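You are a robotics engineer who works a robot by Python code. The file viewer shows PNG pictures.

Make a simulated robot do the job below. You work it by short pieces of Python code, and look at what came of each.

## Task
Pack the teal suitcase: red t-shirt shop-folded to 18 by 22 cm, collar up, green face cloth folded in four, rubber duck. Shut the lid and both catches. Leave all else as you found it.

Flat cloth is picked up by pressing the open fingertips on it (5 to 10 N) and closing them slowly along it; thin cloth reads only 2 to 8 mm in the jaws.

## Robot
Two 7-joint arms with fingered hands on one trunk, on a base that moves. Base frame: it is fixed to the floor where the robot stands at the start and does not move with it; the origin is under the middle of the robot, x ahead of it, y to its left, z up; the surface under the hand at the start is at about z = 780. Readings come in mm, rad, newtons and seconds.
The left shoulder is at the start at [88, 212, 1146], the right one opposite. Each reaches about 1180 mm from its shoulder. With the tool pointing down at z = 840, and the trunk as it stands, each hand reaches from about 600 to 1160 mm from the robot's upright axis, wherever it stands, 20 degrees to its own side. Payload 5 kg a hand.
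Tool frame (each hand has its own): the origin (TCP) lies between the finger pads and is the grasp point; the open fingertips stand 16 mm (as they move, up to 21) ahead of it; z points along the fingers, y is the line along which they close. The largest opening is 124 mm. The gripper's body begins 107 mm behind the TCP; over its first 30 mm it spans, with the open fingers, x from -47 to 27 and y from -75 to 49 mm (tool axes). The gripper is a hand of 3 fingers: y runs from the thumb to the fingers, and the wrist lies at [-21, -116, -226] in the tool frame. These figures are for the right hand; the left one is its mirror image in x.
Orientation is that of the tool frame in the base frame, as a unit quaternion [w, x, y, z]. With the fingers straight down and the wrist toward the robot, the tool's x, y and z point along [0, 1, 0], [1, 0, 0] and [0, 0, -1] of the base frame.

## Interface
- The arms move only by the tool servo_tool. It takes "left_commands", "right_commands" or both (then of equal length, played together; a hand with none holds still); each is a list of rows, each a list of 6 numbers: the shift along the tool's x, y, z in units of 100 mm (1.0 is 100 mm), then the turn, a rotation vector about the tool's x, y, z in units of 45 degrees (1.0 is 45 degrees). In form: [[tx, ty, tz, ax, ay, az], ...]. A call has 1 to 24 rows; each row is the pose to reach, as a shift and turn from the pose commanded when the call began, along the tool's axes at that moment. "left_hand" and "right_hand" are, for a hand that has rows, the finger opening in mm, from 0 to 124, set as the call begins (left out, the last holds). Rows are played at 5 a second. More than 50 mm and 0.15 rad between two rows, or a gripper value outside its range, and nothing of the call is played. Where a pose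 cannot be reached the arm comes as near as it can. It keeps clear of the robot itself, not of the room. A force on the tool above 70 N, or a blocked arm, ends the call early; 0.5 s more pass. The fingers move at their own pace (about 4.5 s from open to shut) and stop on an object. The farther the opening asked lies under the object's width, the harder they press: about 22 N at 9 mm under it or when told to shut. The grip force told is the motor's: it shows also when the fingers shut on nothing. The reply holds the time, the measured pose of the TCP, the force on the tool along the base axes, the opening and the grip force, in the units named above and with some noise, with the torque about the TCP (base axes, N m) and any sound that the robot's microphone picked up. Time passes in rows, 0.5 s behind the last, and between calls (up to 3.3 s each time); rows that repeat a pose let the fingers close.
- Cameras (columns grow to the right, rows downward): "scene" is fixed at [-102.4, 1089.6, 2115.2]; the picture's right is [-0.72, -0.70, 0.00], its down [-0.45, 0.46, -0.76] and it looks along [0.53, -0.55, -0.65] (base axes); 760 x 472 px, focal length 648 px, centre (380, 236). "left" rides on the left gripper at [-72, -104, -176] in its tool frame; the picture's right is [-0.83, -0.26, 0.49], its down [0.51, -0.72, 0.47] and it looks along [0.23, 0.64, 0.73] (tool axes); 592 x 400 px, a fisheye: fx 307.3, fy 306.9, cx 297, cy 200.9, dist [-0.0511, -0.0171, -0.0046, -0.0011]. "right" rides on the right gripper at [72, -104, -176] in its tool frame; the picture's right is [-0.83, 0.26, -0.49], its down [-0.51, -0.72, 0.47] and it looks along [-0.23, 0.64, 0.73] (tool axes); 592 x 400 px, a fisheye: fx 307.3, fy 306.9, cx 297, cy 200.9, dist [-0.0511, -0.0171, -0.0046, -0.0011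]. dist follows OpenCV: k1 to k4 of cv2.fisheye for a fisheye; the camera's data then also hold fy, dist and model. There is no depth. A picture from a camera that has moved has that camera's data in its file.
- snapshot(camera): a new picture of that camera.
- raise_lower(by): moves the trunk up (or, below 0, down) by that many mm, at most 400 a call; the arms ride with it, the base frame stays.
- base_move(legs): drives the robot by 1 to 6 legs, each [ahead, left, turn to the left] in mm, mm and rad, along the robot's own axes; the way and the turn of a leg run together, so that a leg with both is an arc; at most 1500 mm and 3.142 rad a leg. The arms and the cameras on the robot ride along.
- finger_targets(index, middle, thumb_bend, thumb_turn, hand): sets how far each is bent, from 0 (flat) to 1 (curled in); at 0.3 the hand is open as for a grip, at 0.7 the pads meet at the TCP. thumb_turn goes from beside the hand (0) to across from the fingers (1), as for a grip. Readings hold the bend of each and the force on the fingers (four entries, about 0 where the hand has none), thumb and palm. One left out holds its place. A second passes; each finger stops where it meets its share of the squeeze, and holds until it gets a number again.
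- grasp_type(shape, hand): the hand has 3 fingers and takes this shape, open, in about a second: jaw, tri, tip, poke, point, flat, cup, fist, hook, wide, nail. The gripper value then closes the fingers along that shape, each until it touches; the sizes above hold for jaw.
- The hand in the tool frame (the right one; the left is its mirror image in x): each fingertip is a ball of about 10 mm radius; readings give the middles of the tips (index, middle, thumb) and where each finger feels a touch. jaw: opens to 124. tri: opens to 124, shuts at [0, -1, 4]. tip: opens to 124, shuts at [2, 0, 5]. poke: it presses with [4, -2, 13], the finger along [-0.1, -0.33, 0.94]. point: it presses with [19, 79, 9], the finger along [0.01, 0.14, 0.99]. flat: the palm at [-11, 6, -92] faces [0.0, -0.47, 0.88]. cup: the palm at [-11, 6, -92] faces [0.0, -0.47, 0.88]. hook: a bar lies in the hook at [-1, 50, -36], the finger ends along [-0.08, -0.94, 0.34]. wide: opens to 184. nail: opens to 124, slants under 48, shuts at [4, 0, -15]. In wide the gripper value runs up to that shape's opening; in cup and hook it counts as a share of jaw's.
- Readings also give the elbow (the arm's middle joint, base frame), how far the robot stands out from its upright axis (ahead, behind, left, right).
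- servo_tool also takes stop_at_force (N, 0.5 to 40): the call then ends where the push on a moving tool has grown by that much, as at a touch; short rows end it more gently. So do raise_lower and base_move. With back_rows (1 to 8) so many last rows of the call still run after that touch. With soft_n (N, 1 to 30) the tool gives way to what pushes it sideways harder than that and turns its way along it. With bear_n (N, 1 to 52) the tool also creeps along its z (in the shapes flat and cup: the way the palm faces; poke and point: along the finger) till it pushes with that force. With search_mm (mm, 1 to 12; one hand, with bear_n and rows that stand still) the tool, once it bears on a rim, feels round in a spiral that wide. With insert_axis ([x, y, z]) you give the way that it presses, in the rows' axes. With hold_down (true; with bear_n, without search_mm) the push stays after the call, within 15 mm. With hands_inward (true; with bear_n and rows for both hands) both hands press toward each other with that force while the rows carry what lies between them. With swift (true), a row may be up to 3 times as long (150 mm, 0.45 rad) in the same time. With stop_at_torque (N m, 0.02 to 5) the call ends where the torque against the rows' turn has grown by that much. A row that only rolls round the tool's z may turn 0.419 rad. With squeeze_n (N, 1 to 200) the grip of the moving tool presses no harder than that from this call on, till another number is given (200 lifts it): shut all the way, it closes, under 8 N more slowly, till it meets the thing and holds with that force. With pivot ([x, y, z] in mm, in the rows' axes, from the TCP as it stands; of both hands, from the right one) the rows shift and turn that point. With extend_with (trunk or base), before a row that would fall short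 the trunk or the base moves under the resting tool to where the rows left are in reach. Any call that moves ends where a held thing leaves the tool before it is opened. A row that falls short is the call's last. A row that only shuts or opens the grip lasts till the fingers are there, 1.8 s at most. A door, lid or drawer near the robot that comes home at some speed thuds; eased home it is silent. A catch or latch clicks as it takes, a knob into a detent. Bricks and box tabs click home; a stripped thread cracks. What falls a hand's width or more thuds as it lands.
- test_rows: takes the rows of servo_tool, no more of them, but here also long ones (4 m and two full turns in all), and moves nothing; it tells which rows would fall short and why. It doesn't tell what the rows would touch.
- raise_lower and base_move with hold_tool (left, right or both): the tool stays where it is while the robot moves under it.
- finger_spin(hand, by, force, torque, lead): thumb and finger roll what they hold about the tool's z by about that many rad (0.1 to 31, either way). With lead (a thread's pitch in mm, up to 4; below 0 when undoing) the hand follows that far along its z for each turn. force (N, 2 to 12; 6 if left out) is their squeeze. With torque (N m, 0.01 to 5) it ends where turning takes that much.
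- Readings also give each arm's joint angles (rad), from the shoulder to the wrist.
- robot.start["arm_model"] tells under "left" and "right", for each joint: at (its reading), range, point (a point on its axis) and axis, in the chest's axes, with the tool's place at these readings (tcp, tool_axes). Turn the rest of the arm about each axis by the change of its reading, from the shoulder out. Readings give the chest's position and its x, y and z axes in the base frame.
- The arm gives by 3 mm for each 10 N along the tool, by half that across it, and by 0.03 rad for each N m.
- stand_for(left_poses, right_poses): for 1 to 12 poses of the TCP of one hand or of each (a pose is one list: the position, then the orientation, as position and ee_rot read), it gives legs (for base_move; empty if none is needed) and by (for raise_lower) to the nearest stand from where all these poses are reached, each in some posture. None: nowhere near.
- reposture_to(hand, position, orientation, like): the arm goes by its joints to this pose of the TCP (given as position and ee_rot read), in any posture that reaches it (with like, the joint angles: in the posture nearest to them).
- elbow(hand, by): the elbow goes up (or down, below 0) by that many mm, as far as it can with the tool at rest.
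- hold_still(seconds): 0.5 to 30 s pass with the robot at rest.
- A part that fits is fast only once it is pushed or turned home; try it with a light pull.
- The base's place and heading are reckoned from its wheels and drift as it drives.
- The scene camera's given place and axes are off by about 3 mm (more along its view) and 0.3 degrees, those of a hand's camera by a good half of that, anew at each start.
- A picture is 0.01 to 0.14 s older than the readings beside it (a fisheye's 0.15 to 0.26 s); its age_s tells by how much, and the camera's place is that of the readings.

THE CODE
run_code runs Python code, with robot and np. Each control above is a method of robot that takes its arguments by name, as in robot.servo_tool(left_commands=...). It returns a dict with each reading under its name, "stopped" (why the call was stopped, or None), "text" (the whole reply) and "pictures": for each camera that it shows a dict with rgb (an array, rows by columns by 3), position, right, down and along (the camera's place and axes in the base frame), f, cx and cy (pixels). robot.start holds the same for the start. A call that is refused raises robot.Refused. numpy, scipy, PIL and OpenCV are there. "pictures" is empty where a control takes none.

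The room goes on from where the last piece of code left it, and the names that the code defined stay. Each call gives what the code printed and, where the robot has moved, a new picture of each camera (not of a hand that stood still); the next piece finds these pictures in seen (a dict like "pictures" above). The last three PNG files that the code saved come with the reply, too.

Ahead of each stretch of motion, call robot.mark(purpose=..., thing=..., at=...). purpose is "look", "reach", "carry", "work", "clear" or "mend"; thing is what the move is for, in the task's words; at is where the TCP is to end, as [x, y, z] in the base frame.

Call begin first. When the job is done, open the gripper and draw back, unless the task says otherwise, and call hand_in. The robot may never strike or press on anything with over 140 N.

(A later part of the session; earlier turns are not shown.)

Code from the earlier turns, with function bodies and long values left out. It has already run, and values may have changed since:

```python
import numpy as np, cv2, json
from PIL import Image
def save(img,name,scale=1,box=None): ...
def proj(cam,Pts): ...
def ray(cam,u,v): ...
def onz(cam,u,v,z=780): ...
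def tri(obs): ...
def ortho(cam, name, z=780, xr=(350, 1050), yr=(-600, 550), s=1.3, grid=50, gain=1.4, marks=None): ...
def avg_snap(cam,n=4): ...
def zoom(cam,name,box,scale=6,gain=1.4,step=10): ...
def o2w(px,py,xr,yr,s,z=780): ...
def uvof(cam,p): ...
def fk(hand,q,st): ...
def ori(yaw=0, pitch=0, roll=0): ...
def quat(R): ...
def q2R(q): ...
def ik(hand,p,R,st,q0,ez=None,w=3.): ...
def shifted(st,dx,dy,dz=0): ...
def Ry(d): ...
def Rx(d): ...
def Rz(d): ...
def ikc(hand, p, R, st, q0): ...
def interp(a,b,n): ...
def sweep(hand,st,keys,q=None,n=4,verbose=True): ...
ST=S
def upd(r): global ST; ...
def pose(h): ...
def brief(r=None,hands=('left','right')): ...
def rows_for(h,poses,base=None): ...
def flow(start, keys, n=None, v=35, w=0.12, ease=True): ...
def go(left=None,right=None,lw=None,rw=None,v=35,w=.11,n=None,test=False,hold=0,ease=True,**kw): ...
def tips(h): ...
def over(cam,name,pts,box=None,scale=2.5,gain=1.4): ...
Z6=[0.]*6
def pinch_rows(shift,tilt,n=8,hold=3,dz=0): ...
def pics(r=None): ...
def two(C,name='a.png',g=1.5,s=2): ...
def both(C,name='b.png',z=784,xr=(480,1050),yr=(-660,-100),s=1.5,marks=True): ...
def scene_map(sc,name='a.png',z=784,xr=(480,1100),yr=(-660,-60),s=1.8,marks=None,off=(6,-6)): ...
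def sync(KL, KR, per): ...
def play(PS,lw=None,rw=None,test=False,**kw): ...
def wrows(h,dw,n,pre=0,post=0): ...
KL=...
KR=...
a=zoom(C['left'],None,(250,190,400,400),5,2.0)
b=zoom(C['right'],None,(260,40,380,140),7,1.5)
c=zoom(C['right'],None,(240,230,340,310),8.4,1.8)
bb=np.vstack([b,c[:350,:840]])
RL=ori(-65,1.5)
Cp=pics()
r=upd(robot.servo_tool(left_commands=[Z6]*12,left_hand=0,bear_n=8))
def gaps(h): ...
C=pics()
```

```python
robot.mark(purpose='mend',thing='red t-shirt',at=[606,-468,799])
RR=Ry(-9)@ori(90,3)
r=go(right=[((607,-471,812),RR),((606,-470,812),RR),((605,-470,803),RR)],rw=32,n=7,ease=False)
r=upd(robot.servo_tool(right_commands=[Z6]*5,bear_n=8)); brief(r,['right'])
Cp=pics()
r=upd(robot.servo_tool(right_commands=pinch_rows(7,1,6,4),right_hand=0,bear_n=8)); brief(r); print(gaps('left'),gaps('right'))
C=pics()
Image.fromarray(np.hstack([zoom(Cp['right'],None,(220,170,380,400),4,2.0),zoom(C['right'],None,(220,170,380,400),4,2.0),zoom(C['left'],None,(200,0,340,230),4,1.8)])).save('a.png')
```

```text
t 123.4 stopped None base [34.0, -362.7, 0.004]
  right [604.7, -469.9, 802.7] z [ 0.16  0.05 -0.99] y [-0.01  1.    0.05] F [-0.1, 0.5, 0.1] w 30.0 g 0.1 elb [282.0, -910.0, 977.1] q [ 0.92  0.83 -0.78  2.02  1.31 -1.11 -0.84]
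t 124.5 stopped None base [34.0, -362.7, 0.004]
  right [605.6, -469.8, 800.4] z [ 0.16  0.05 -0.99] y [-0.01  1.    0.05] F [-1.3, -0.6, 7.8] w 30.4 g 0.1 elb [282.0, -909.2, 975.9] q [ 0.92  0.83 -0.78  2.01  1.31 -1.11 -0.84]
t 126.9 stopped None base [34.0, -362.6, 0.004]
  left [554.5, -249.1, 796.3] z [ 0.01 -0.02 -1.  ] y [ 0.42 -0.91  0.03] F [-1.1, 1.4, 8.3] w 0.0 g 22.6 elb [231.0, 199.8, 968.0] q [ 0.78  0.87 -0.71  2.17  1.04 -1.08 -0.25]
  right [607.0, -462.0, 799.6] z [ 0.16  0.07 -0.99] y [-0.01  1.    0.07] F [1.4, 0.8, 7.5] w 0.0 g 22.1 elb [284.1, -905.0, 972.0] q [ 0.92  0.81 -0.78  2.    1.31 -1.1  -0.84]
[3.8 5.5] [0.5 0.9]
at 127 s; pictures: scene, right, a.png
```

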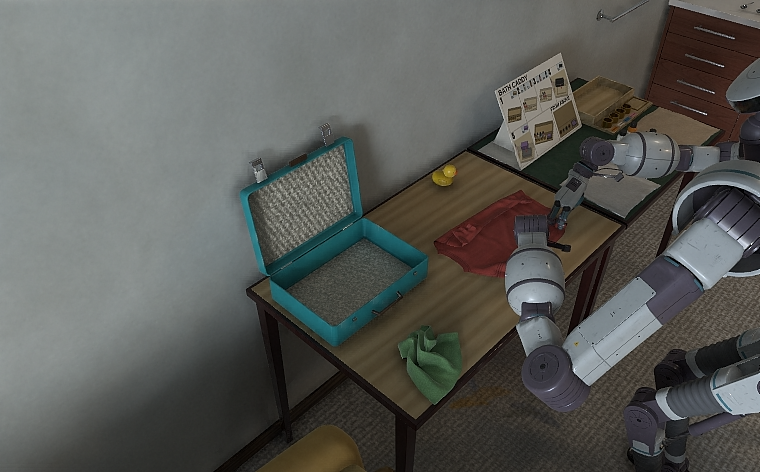

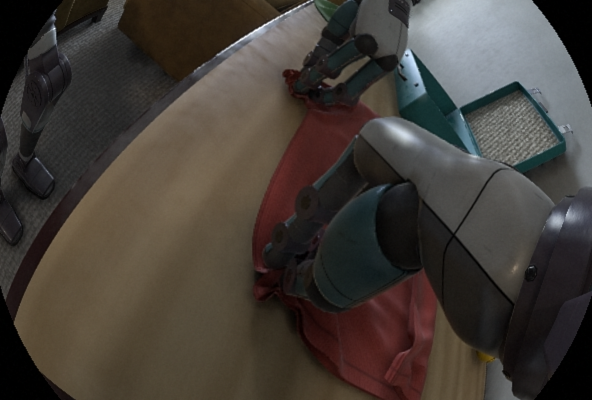

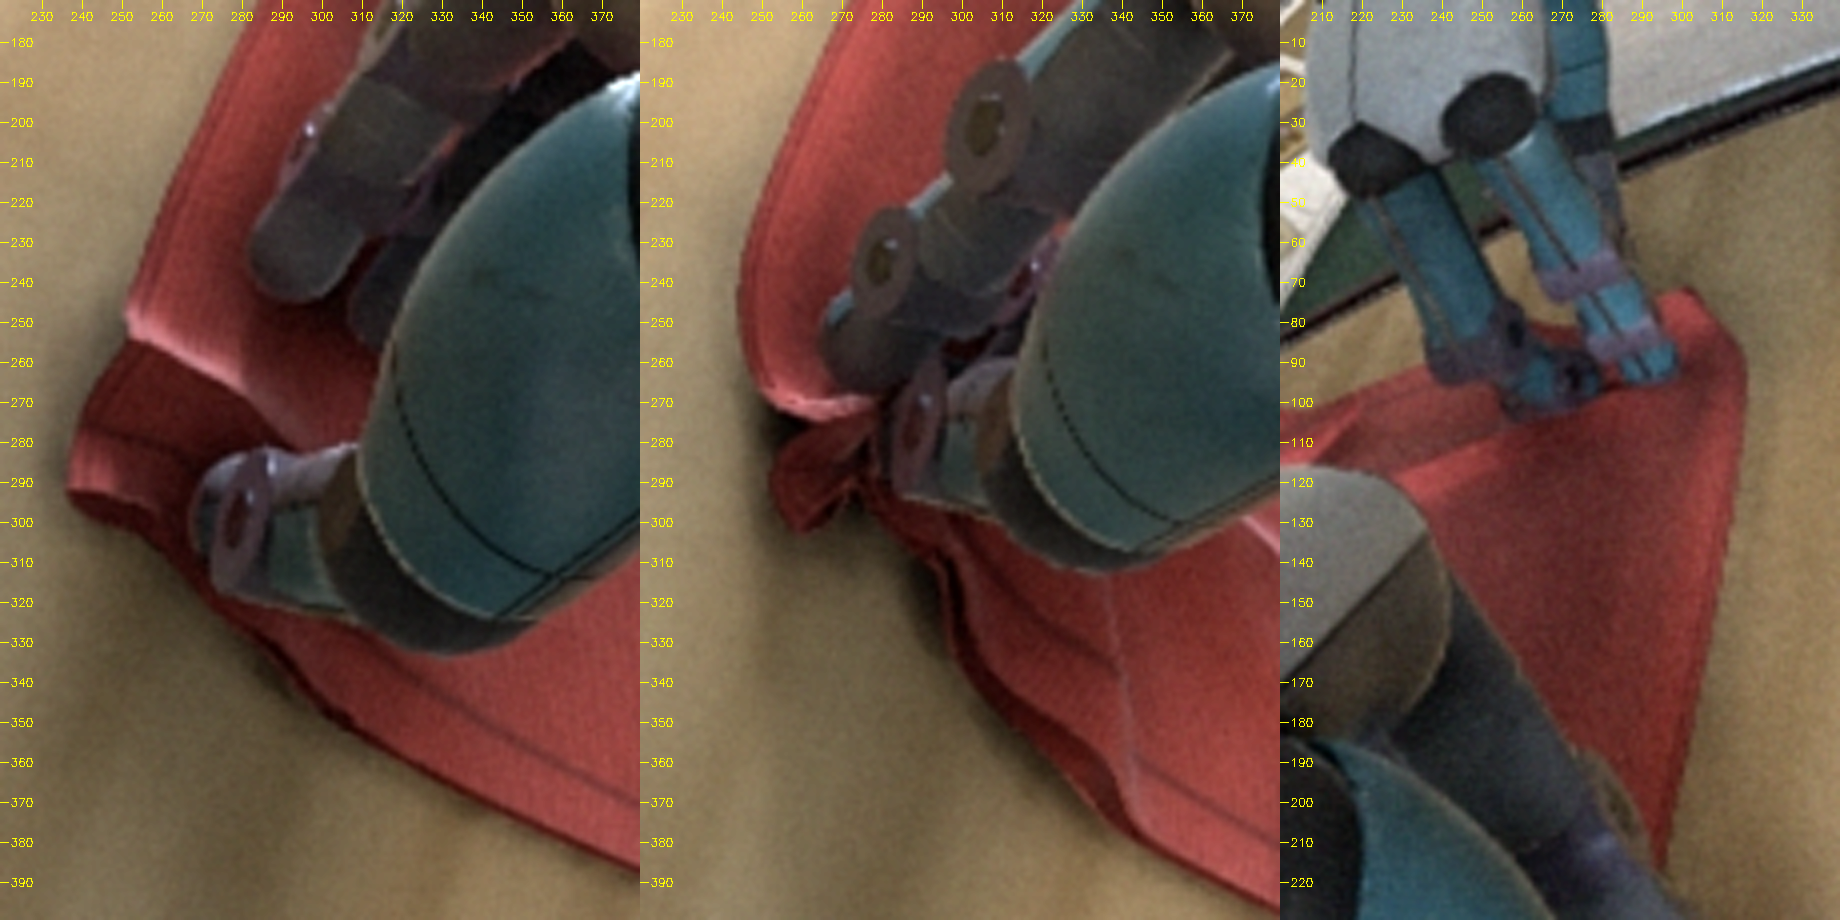

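```python
both(C,xr=(500,900),yr=(-580,-80),s=1.7,z=786); scene_map(avg_snap('scene',3),'c.png',xr=(500,950),z=786,marks=list(tips('right'))+list(tips('left')));
print(tips('right'))
```

```text
[[ 595.51 -459.47  792.33]
 [ 622.52 -458.01  796.89]
 [ 609.2  -471.37  796.18]]
at 128 s; pictures: b.png, c.png
```

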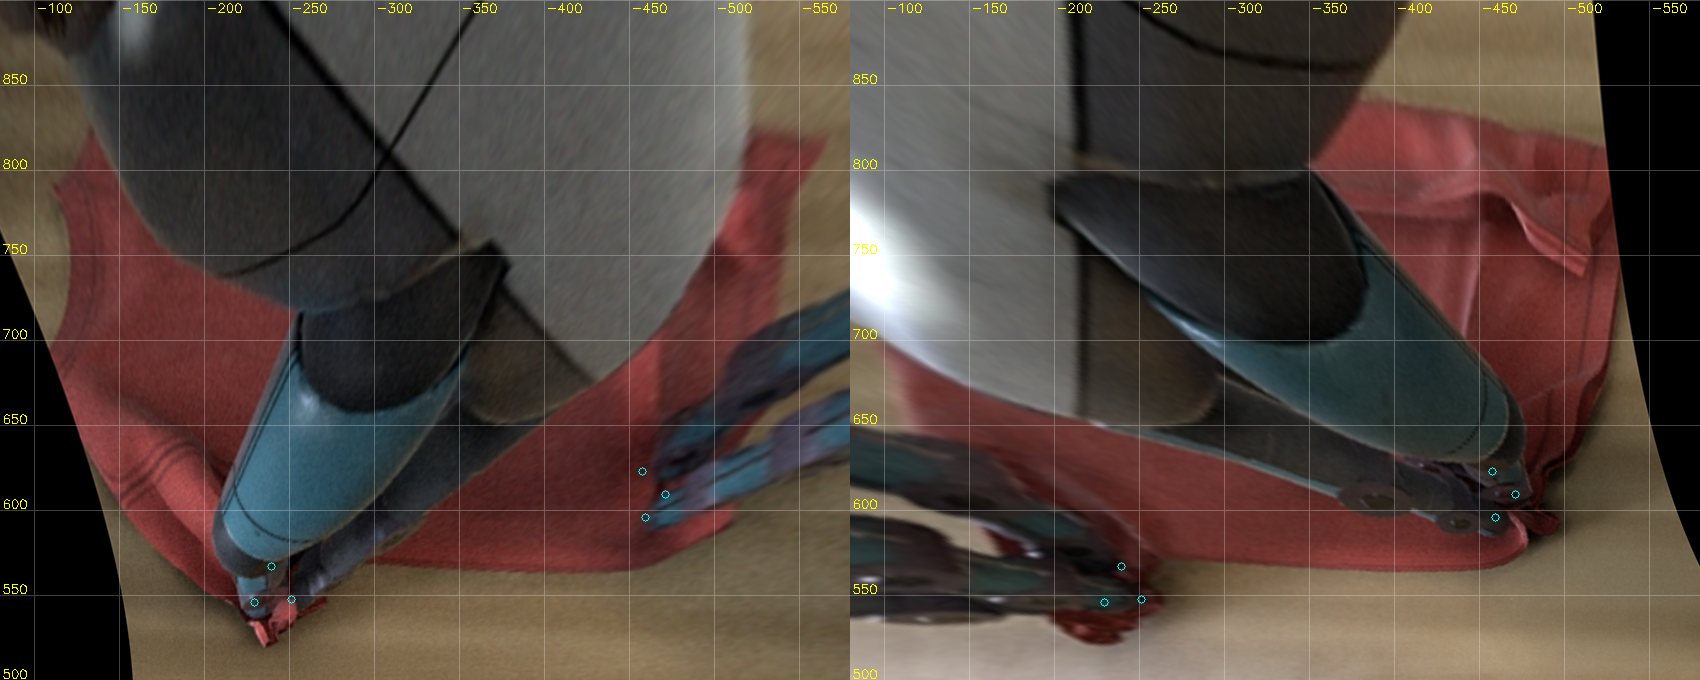

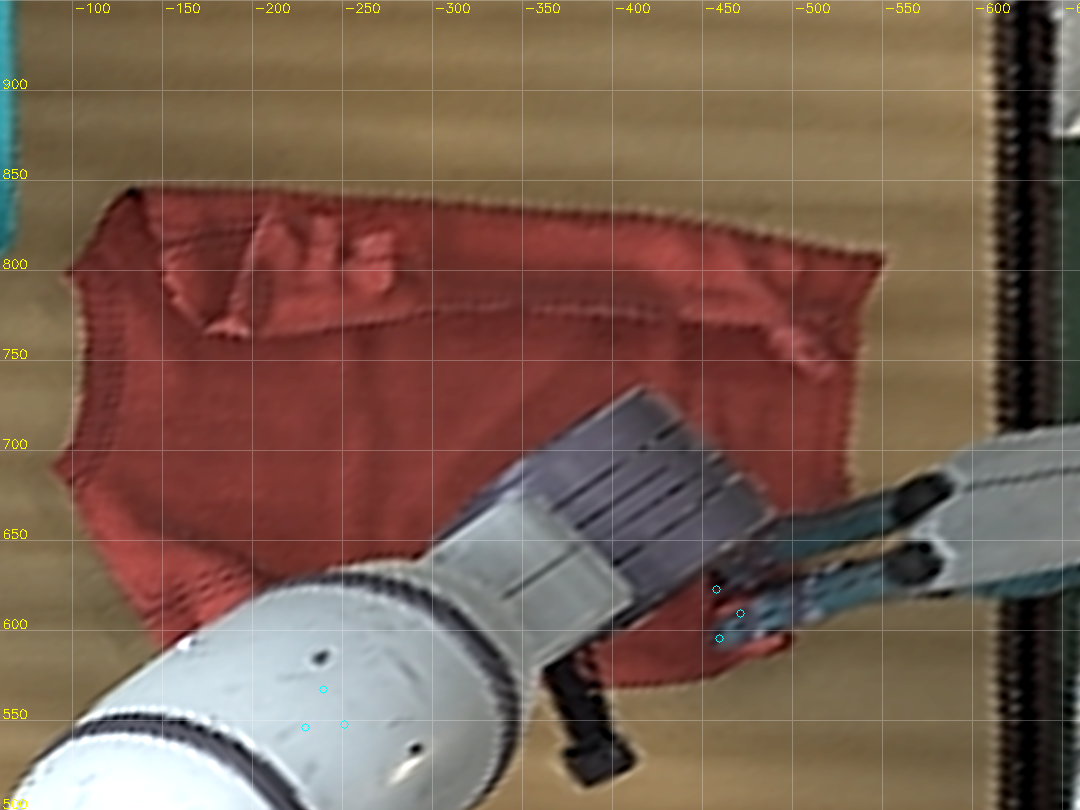

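```python
robot.mark(purpose='mend',thing='red t-shirt',at=[585,-490,815])
r=upd(robot.servo_tool(right_commands=pinch_rows(-30,0,11,0),right_hand=60,bear_n=4)); brief(r,['right'])
RR=Ry(-6)@ori(90,2.5)
r=go(right=[((604,-492,814),RR),((584,-488,816),RR)],rw=44,n=4)
C=pics(); ortho(C['right'],'a.png',z=785,xr=(520,700),yr=(-580,-400),s=4,gain=1.5,grid=20,marks=list(tips('right'))); two(C,'b.png')
```

```text
t 130.8 stopped None base [34.0, -362.7, 0.004]
  right [605.7, -491.6, 799.3] z [ 0.16  0.07 -0.98] y [-0.01  1.    0.07] F [0.1, 1.6, 4.8] w 34.4 g 1.0 elb [268.9, -923.0, 984.9] q [ 0.9   0.87 -0.75  2.    1.36 -1.09 -0.9 ]
t 132.2 stopped None base [34.0, -362.7, 0.004]
  right [584.1, -489.3, 813.6] z [ 0.11  0.05 -0.99] y [-0.    1.    0.05] F [0.0, 0.2, 0.0] w 42.6 g 0.0 elb [270.2, -927.1, 990.1] q [ 0.91  0.88 -0.75  2.05  1.37 -1.14 -0.82]
at 132 s; pictures: scene, right, a.png, b.png
```

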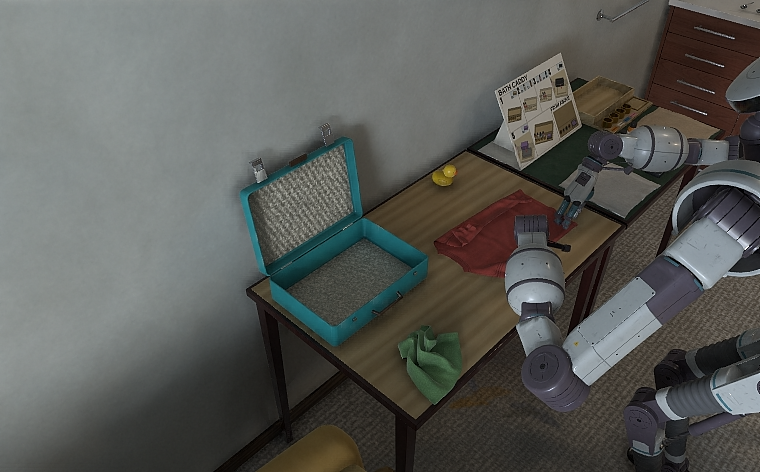

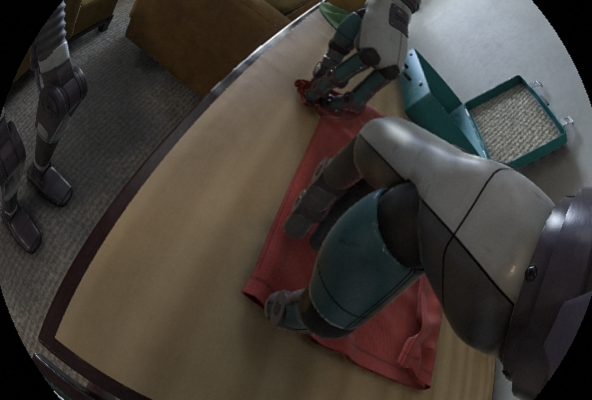

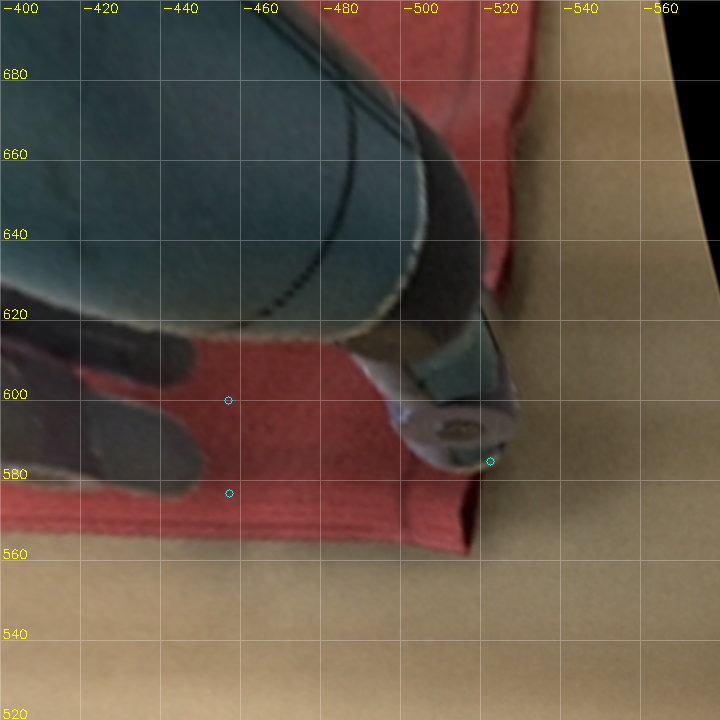

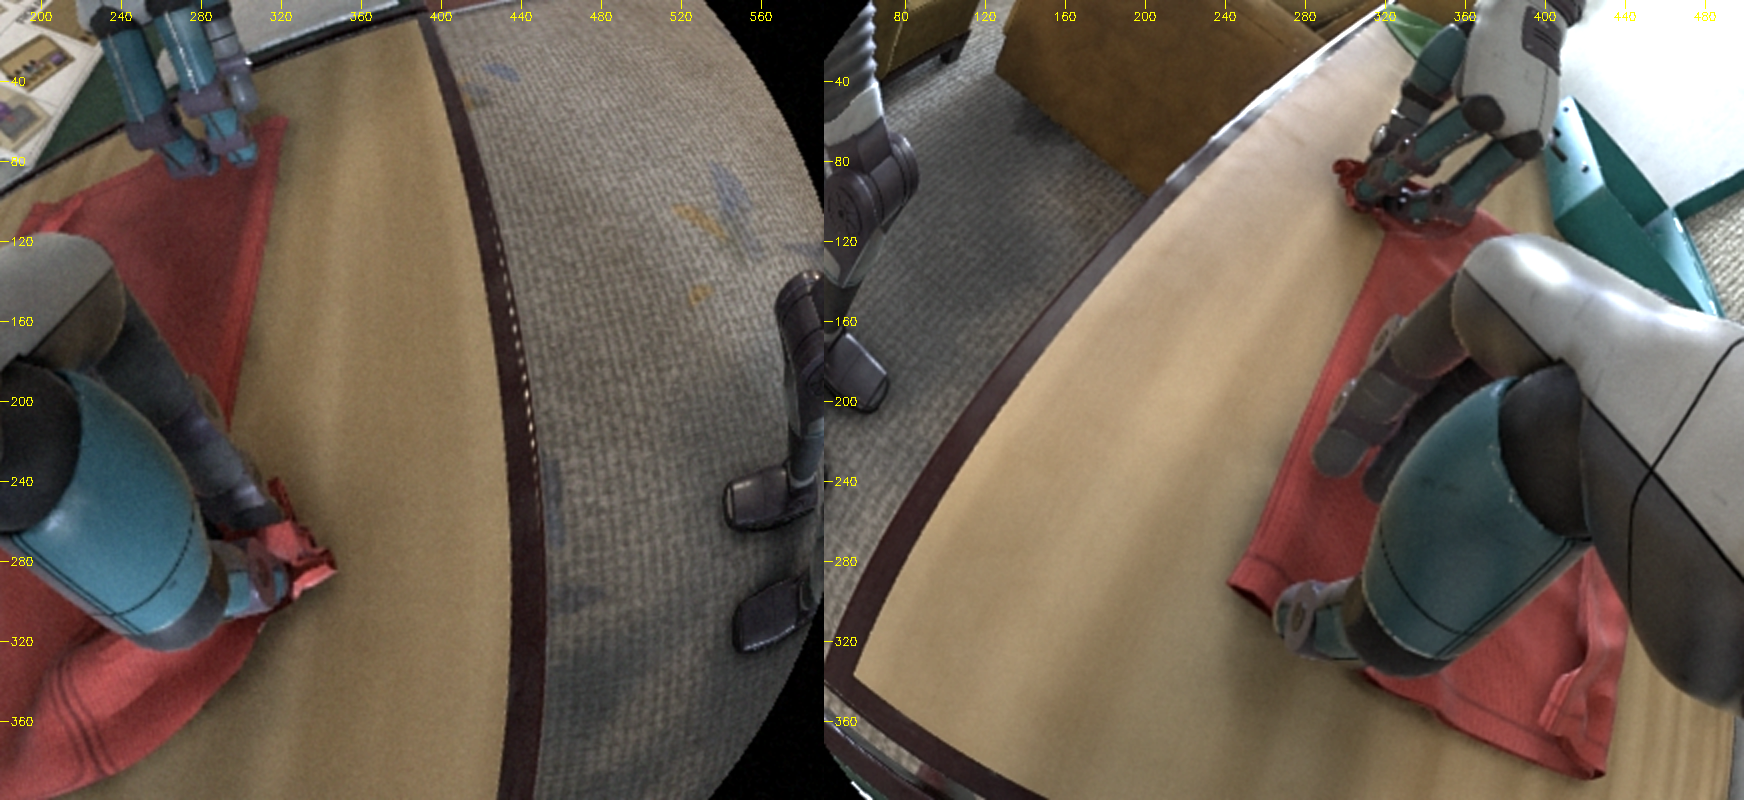

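```python
robot.mark(purpose='work',thing='red t-shirt',at=[582,-457,799])
RR=Ry(-3)@ori(90,2.2)
r=go(right=[((582,-475,810),RR),((582,-475,803),RR)],n=3)
r=upd(robot.servo_tool(right_commands=[Z6]*5,bear_n=8)); brief(r,['right'])
r=upd(robot.servo_tool(right_commands=pinch_rows(18,0,7,4),right_hand=0,bear_n=8)); brief(r); print(gaps('left'),gaps('right'),r['right_fingertips'])
C=pics()
Image.fromarray(np.hstack([zoom(C['right'],None,(220,170,380,400),4,2.0),zoom(C['left'],None,(200,0,340,230),4,1.8)])).save('a.png')
ortho(C['right'],'b.png',z=785,xr=(520,700),yr=(-580,-400),s=4,gain=1.5,grid=20,marks=list(tips('right')));
```

```text
t 133.2 stopped None base [34.0, -362.7, 0.004]
  right [582.6, -474.4, 802.7] z [ 0.05  0.04 -1.  ] y [-0.01  1.    0.04] F [0.2, 0.1, -0.1] w 42.6 g 0.1 elb [284.0, -911.2, 979.9] q [ 0.93  0.83 -0.78  2.01  1.37 -1.18 -0.79]
t 134.4 stopped None base [34.0, -362.7, 0.004]
  right [582.4, -474.3, 799.9] z [ 0.05  0.03 -1.  ] y [-0.    1.    0.03] F [-0.8, -0.5, 7.7] w 43.1 g 0.2 elb [283.9, -911.1, 979.1] q [ 0.93  0.83 -0.78  2.01  1.36 -1.18 -0.79]
t 137.1 stopped None base [34.0, -362.7, 0.004]
  left [554.5, -249.2, 796.3] z [ 0.01 -0.02 -1.  ] y [ 0.42 -0.91  0.03] F [-0.7, 1.7, 8.4] w 0.0 g 22.0 elb [231.0, 199.8, 968.0] q [ 0.78  0.87 -0.71  2.17  1.04 -1.08 -0.25]
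  right [582.6, -456.8, 799.1] z [ 0.05  0.04 -1.  ] y [-0.    1.    0.04] F [0.5, -1.5, 7.1] w 0.0 g 21.7 elb [290.9, -900.0, 971.9] q [ 0.94  0.8  -0.8   2.01  1.34 -1.18 -0.76]
[2.9 5.5] [1.6 4.4] [[9.1, 3.6, 4.9], [-16.4, 1.7, 2.1], [-0.2, -13.6, 4.2]]
at 137 s; pictures: scene, right, a.png, b.png
```

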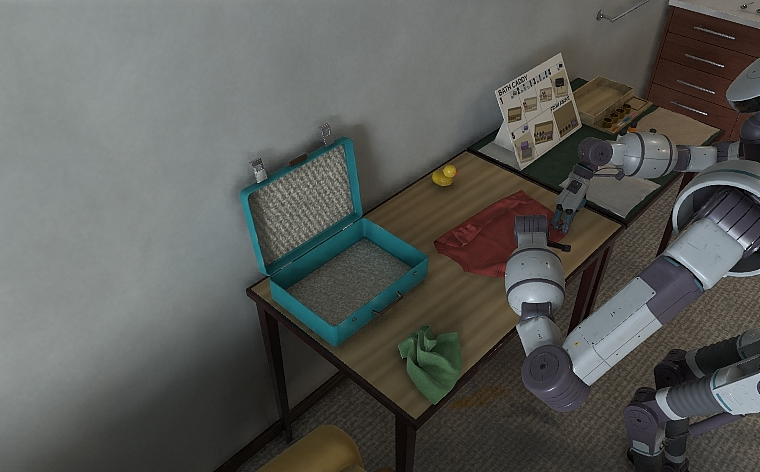

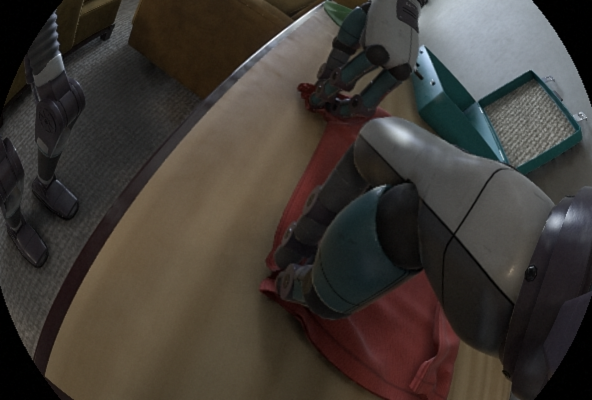

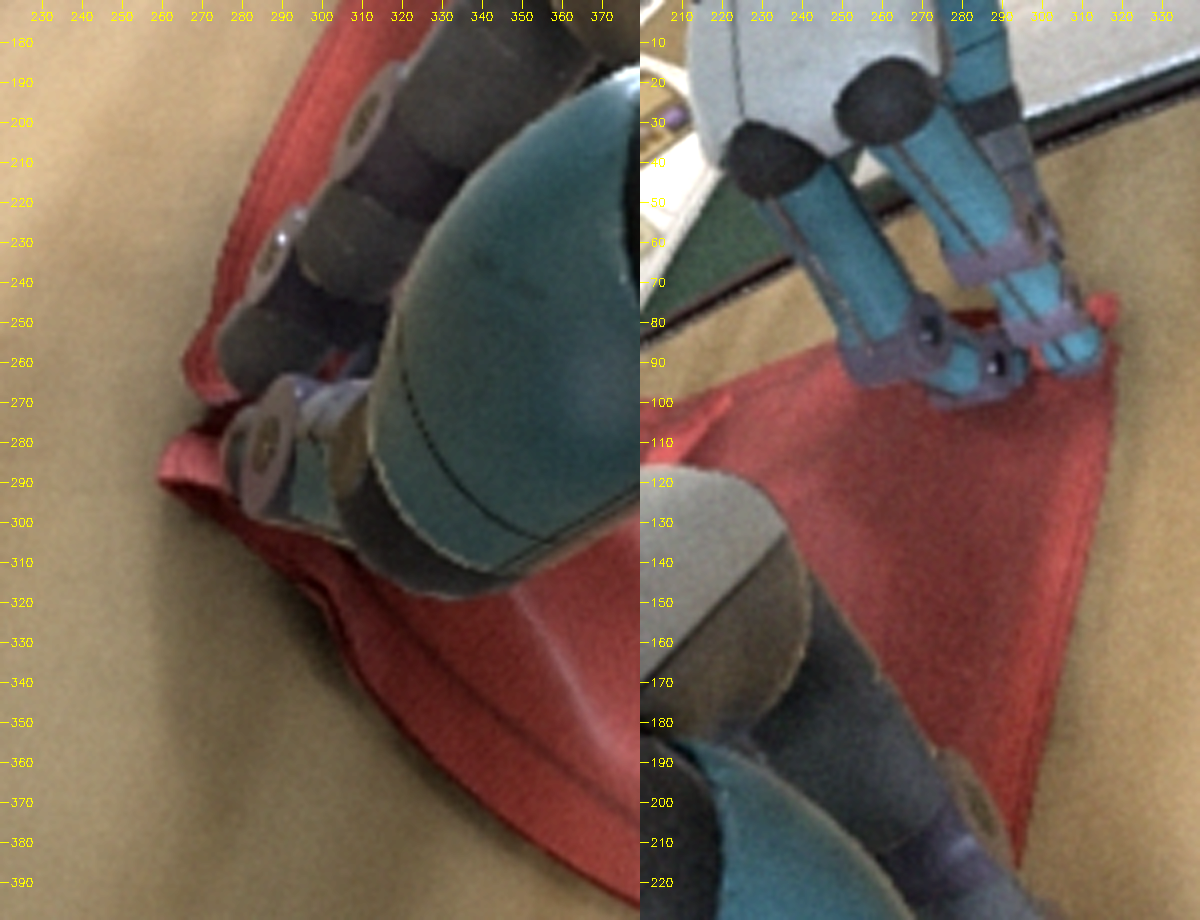

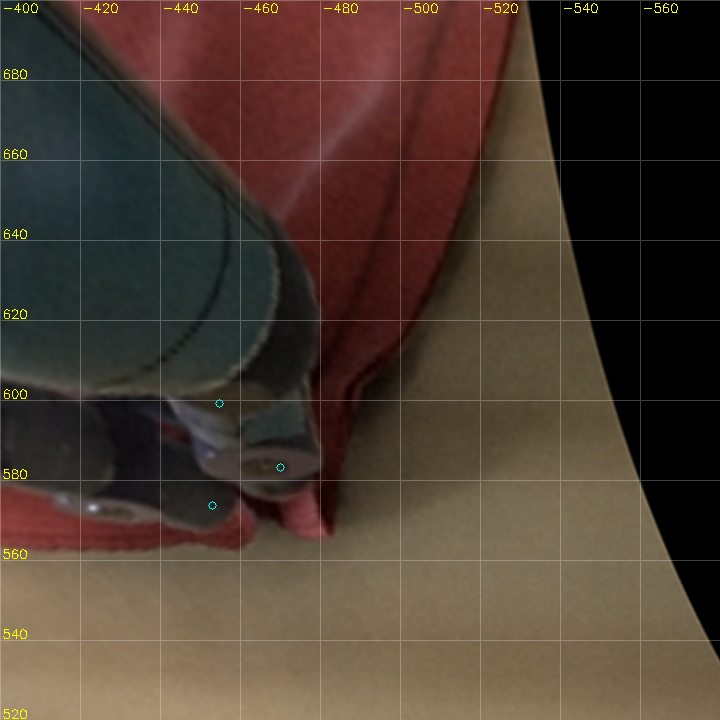

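```python
robot.mark(purpose='work',thing='red t-shirt',at=[726,-246,822])
KL=[((565,-249,833),Rz(20)@Ry(6)@ori(-90,1)),((600,-248,867),Rz(12)@Ry(16)@ori(-90)),((654,-247,882),Rz(4)@Ry(28)@ori(-90)),((704,-246,858),Ry(39)@ori(-92)),((726,-246,825),Ry(45)@ori(-92))]
KR=[((588,-458,817),Ry(5)@ori(90,2)),((606,-459,834),Ry(16)@ori(90,1)),((635,-460,841),Ry(28)@ori(90)),((661,-461,833),Ry(40)@ori(90)),((671,-462,821),Ry(47)@ori(90))]
PS=sync(KL,KR,[3,3,3,3,3]); t=play(PS,test=True)
if t.startswith('every row'):
    r=play(PS); print(gaps('left'),gaps('right'))
    C=pics(); two(C,s=2.2); both(C,xr=(550,950),yr=(-600,-60),s=1.6,z=790); scene_map(avg_snap('scene',3),'c.png',xr=(500,1000),z=790);
```

```text
15 every row is in reach
left fingertips at the last pose, as now bent (base frame): [[718.0, -244.0, 823.0], [735.0, -243.0, 809.0], [724.0, -225.0, 818.0]]
right fingertips at the last pose, as now bent (base frame): [[661.0, -459.0, 820.0], [681.0, -460.0, 804.0], [669.0, -476.0, 814.0]]
t 140.6 stopped None base [34.0, -362.7, 0.004]
  left [725.4, -245.6, 821.0] z [-0.71 -0.01 -0.7 ] y [-0.02 -1.    0.03] F [-0.6, -0.4, -0.4] w 0.0 g 22.3 elb [478.9, -10.8, 1012.1] q [ 1.36  0.35 -0.85  0.88  1.76 -1.89 -0.86]
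  right [671.5, -462.0, 816.6] z [-0.73 -0.   -0.68] y [ 0.    1.   -0.01] F [0.5, 0.4, 0.1] w 0.0 g 21.7 elb [445.0, -752.9, 987.1] q [ 1.27  0.44 -0.88  1.13  1.82 -1.81 -0.69]
[2.1 5.1] [0.1 3.2]
at 141 s; pictures: scene, right, left, a.png, b.png, c.png
```

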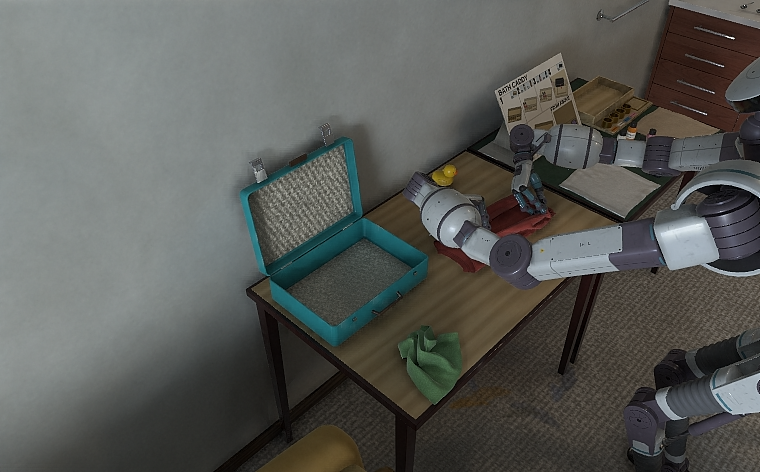

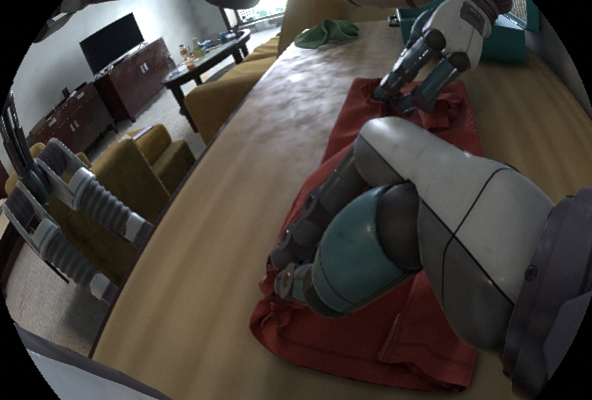

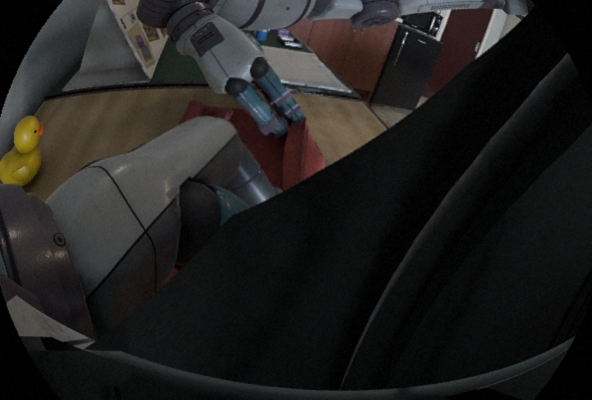

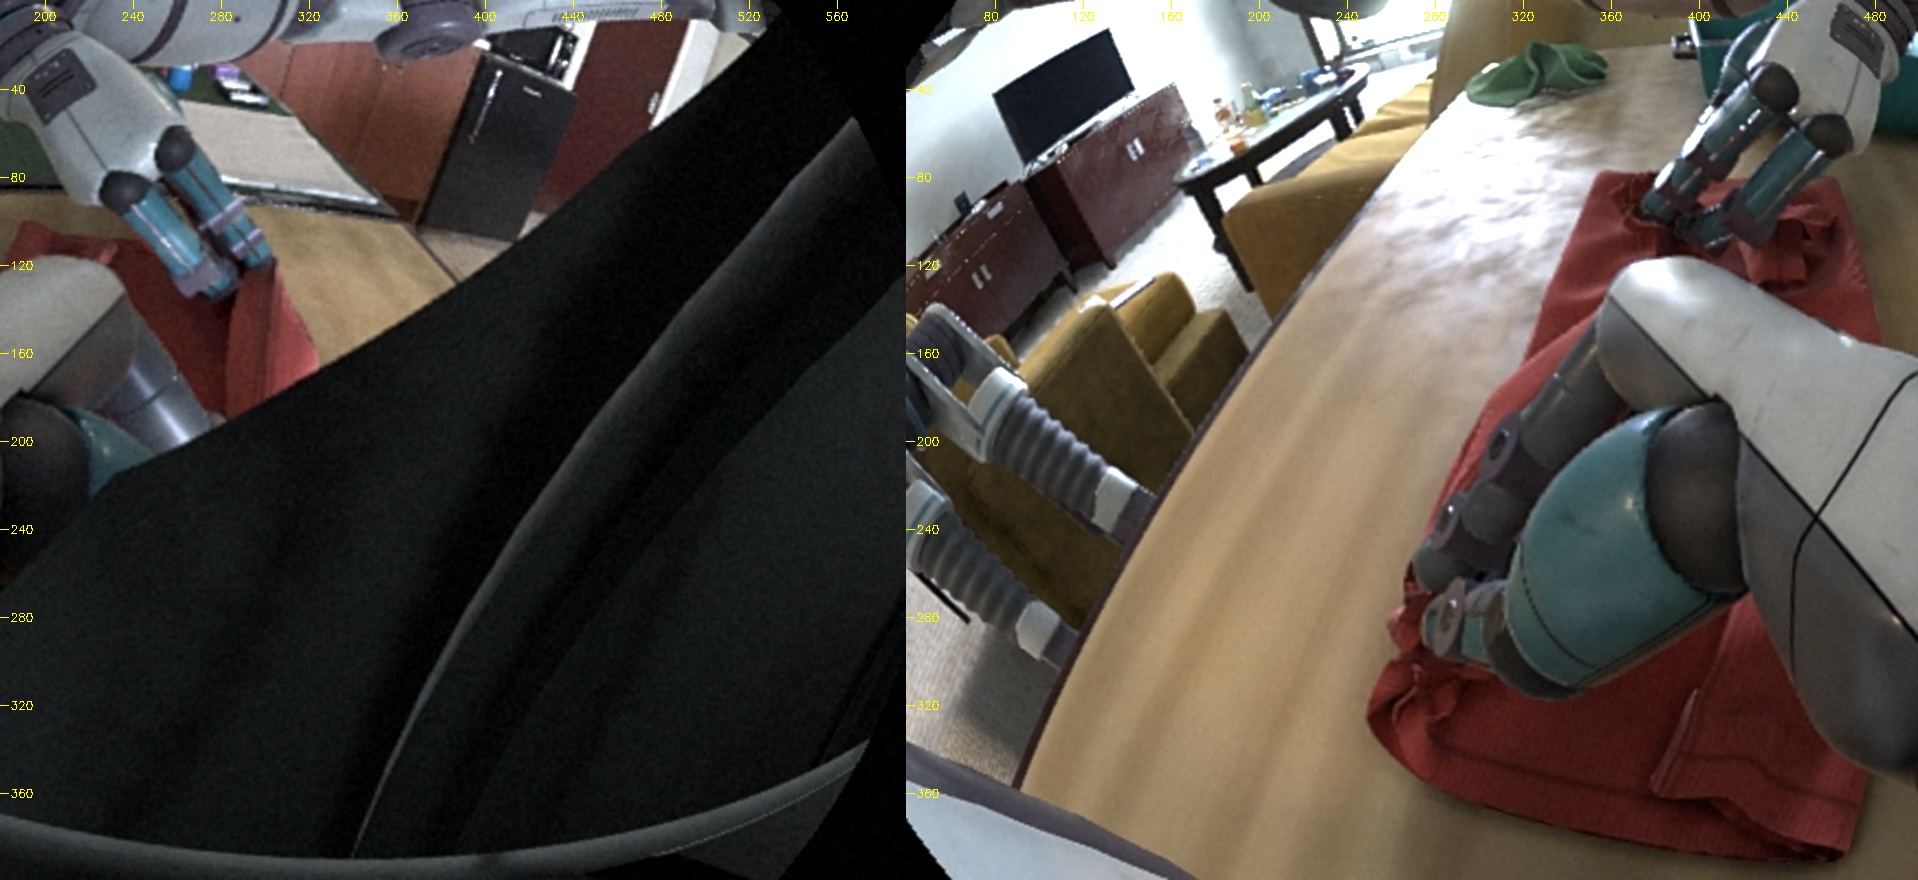

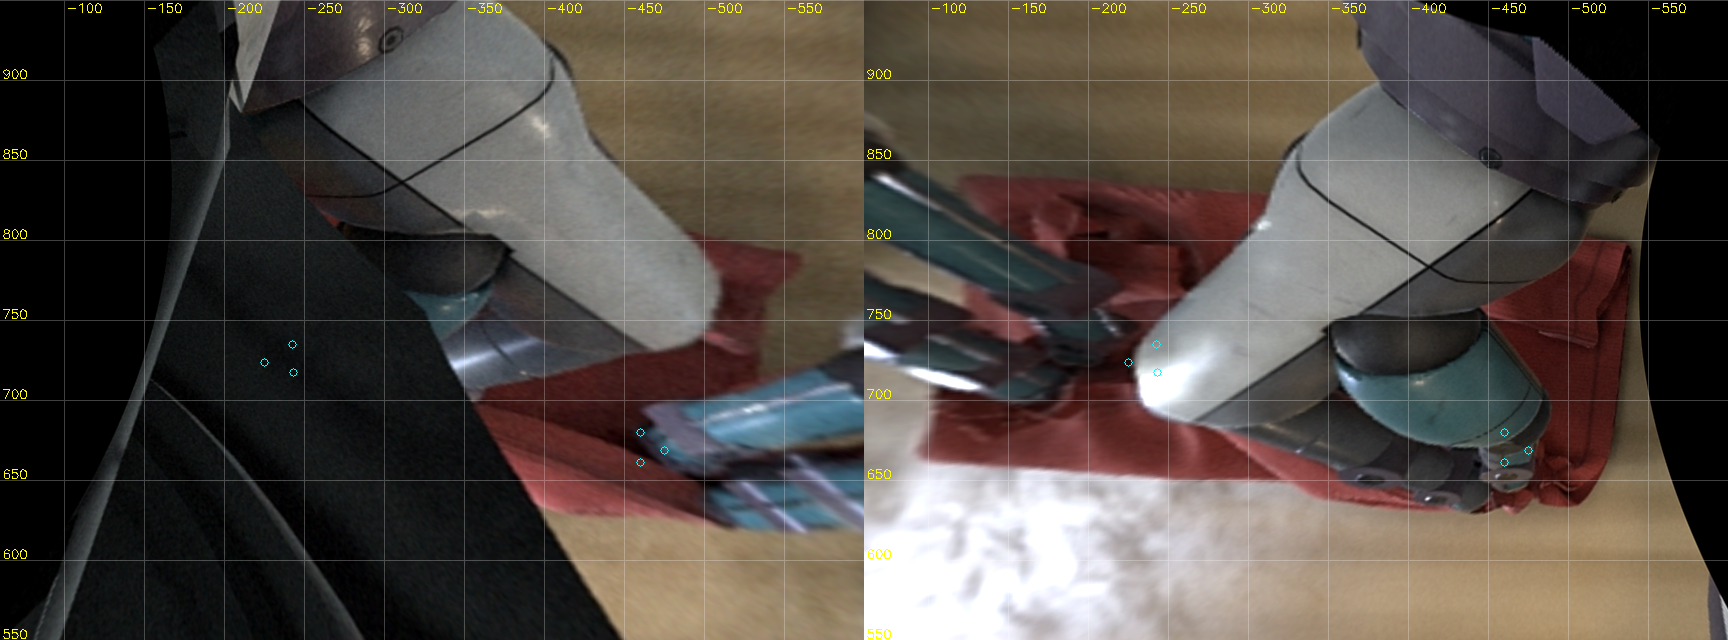

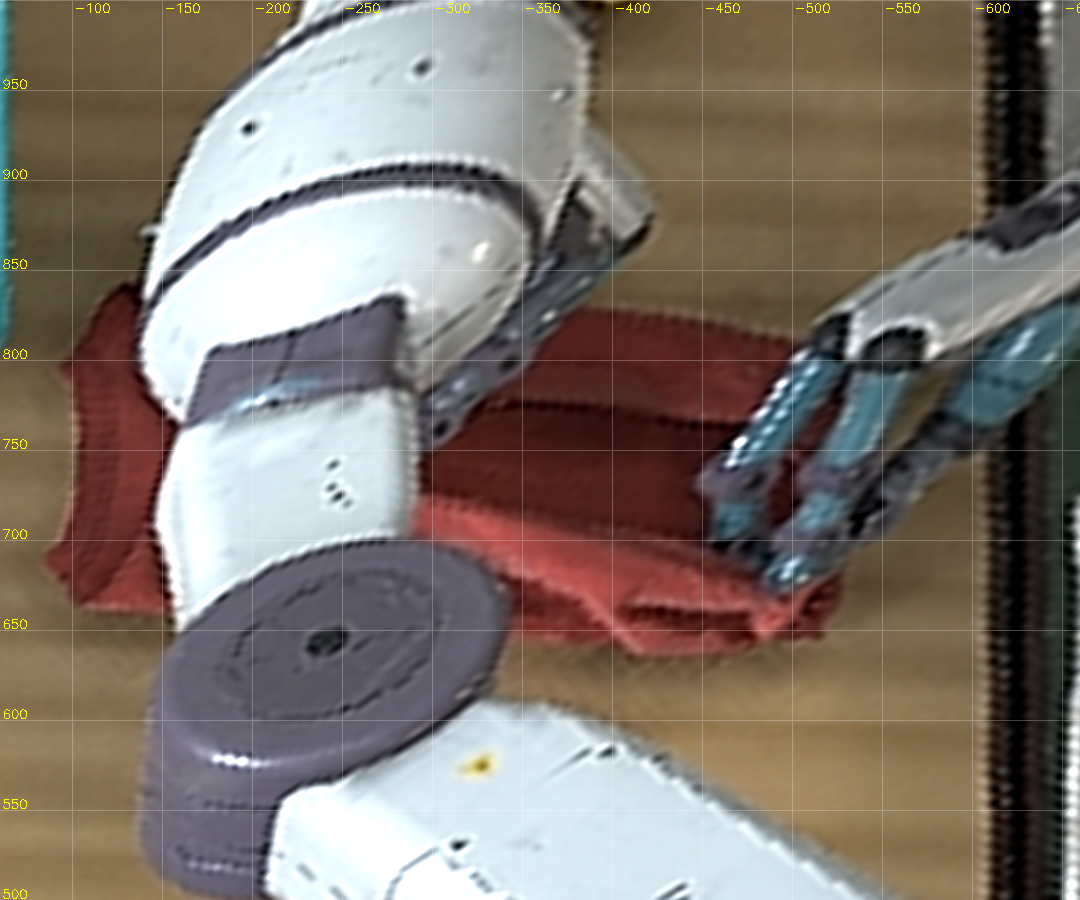

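```python
robot.mark(purpose='work',thing='red t-shirt',at=[680,-475,820])
r=go(left=[((727,-243,822),Ry(45)@ori(-92))],right=[((680,-474,822),Ry(54)@ori(90))],n=3)
C1=pics()
robot.mark(purpose='clear',thing='red t-shirt',at=[780,-510,910])
pl,Rl=pose('left');pr,Rr=pose('right')
r=go(left=[(pl+[0,0,1],Rl)],right=[(pr+[0,-12,0],Rr)],lw=46,rw=42,n=6,ease=False)
r=go(left=[((752,-240,838),Ry(38)@ori(-92)),((790,-205,895),Ry(12)@ori(-78)),((800,-170,925),ori(-60))],right=[((708,-487,834),Ry(46)@ori(90)),((760,-505,885),Ry(16)@ori(78)),((790,-520,910),ori(62))],n=14)
C=pics(); two(C); both(C,xr=(550,950),yr=(-600,-60),s=1.6,z=790); 
zoom(C1['right'],'c.png',(220,60,420,400),3,1.6);
```

```text
t 141.8 stopped None base [34.0, -362.7, 0.004]
  left [727.7, -243.3, 822.2] z [-0.7   0.   -0.71] y [-0.03 -1.    0.02] F [-1.1, -0.4, -0.2] w 0.0 g 22.1 elb [480.1, -11.2, 1013.9] q [ 1.37  0.35 -0.85  0.88  1.76 -1.9  -0.86]
  right [680.2, -473.5, 822.1] z [-0.81  0.   -0.59] y [-0.    1.    0.01] F [0.3, 0.7, -0.3] w 0.0 g 22.2 elb [462.9, -738.1, 1001.1] q [ 1.33  0.41 -0.93  0.99  1.91 -1.88 -0.7 ]
t 143.3 stopped None base [34.0, -362.7, 0.004]
  left [727.5, -243.3, 823.2] z [-0.7   0.   -0.71] y [-0.03 -1.    0.02] F [-0.7, 0.2, -0.4] w 45.0 g 0.1 elb [480.1, -11.0, 1015.0] q [ 1.37  0.35 -0.85  0.89  1.76 -1.9  -0.86]
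  right [680.0, -485.7, 822.3] z [-0.81  0.   -0.59] y [-0.    1.    0.01] F [0.4, 0.4, -0.1] w 42.4 g 0.0 elb [461.1, -744.0, 1002.1] q [ 1.33  0.42 -0.93  0.99  1.91 -1.9  -0.71]
t 147.3 stopped None base [34.0, -362.7, 0.004]
  left [800.5, -170.0, 924.9] z [-0.01 -0.   -1.  ] y [ 0.49 -0.87 -0.  ] F [-0.2, 0.5, -0.3] w 45.0 g 0.1 elb [389.9, 154.9, 1042.0] q [ 1.28  0.74 -0.74  1.63  1.34 -1.28 -0.46]
  right [789.4, -519.5, 909.7] z [-0. -0. -1.] y [ 0.47  0.88 -0.  ] F [0.0, -0.2, -0.3] w 42.4 g 0.0 elb [397.0, -877.1, 1046.1] q [ 1.3   0.74 -0.83  1.67  1.34 -1.22 -0.42]
at 147 s; pictures: scene, right, left, a.png, b.png, c.png
```

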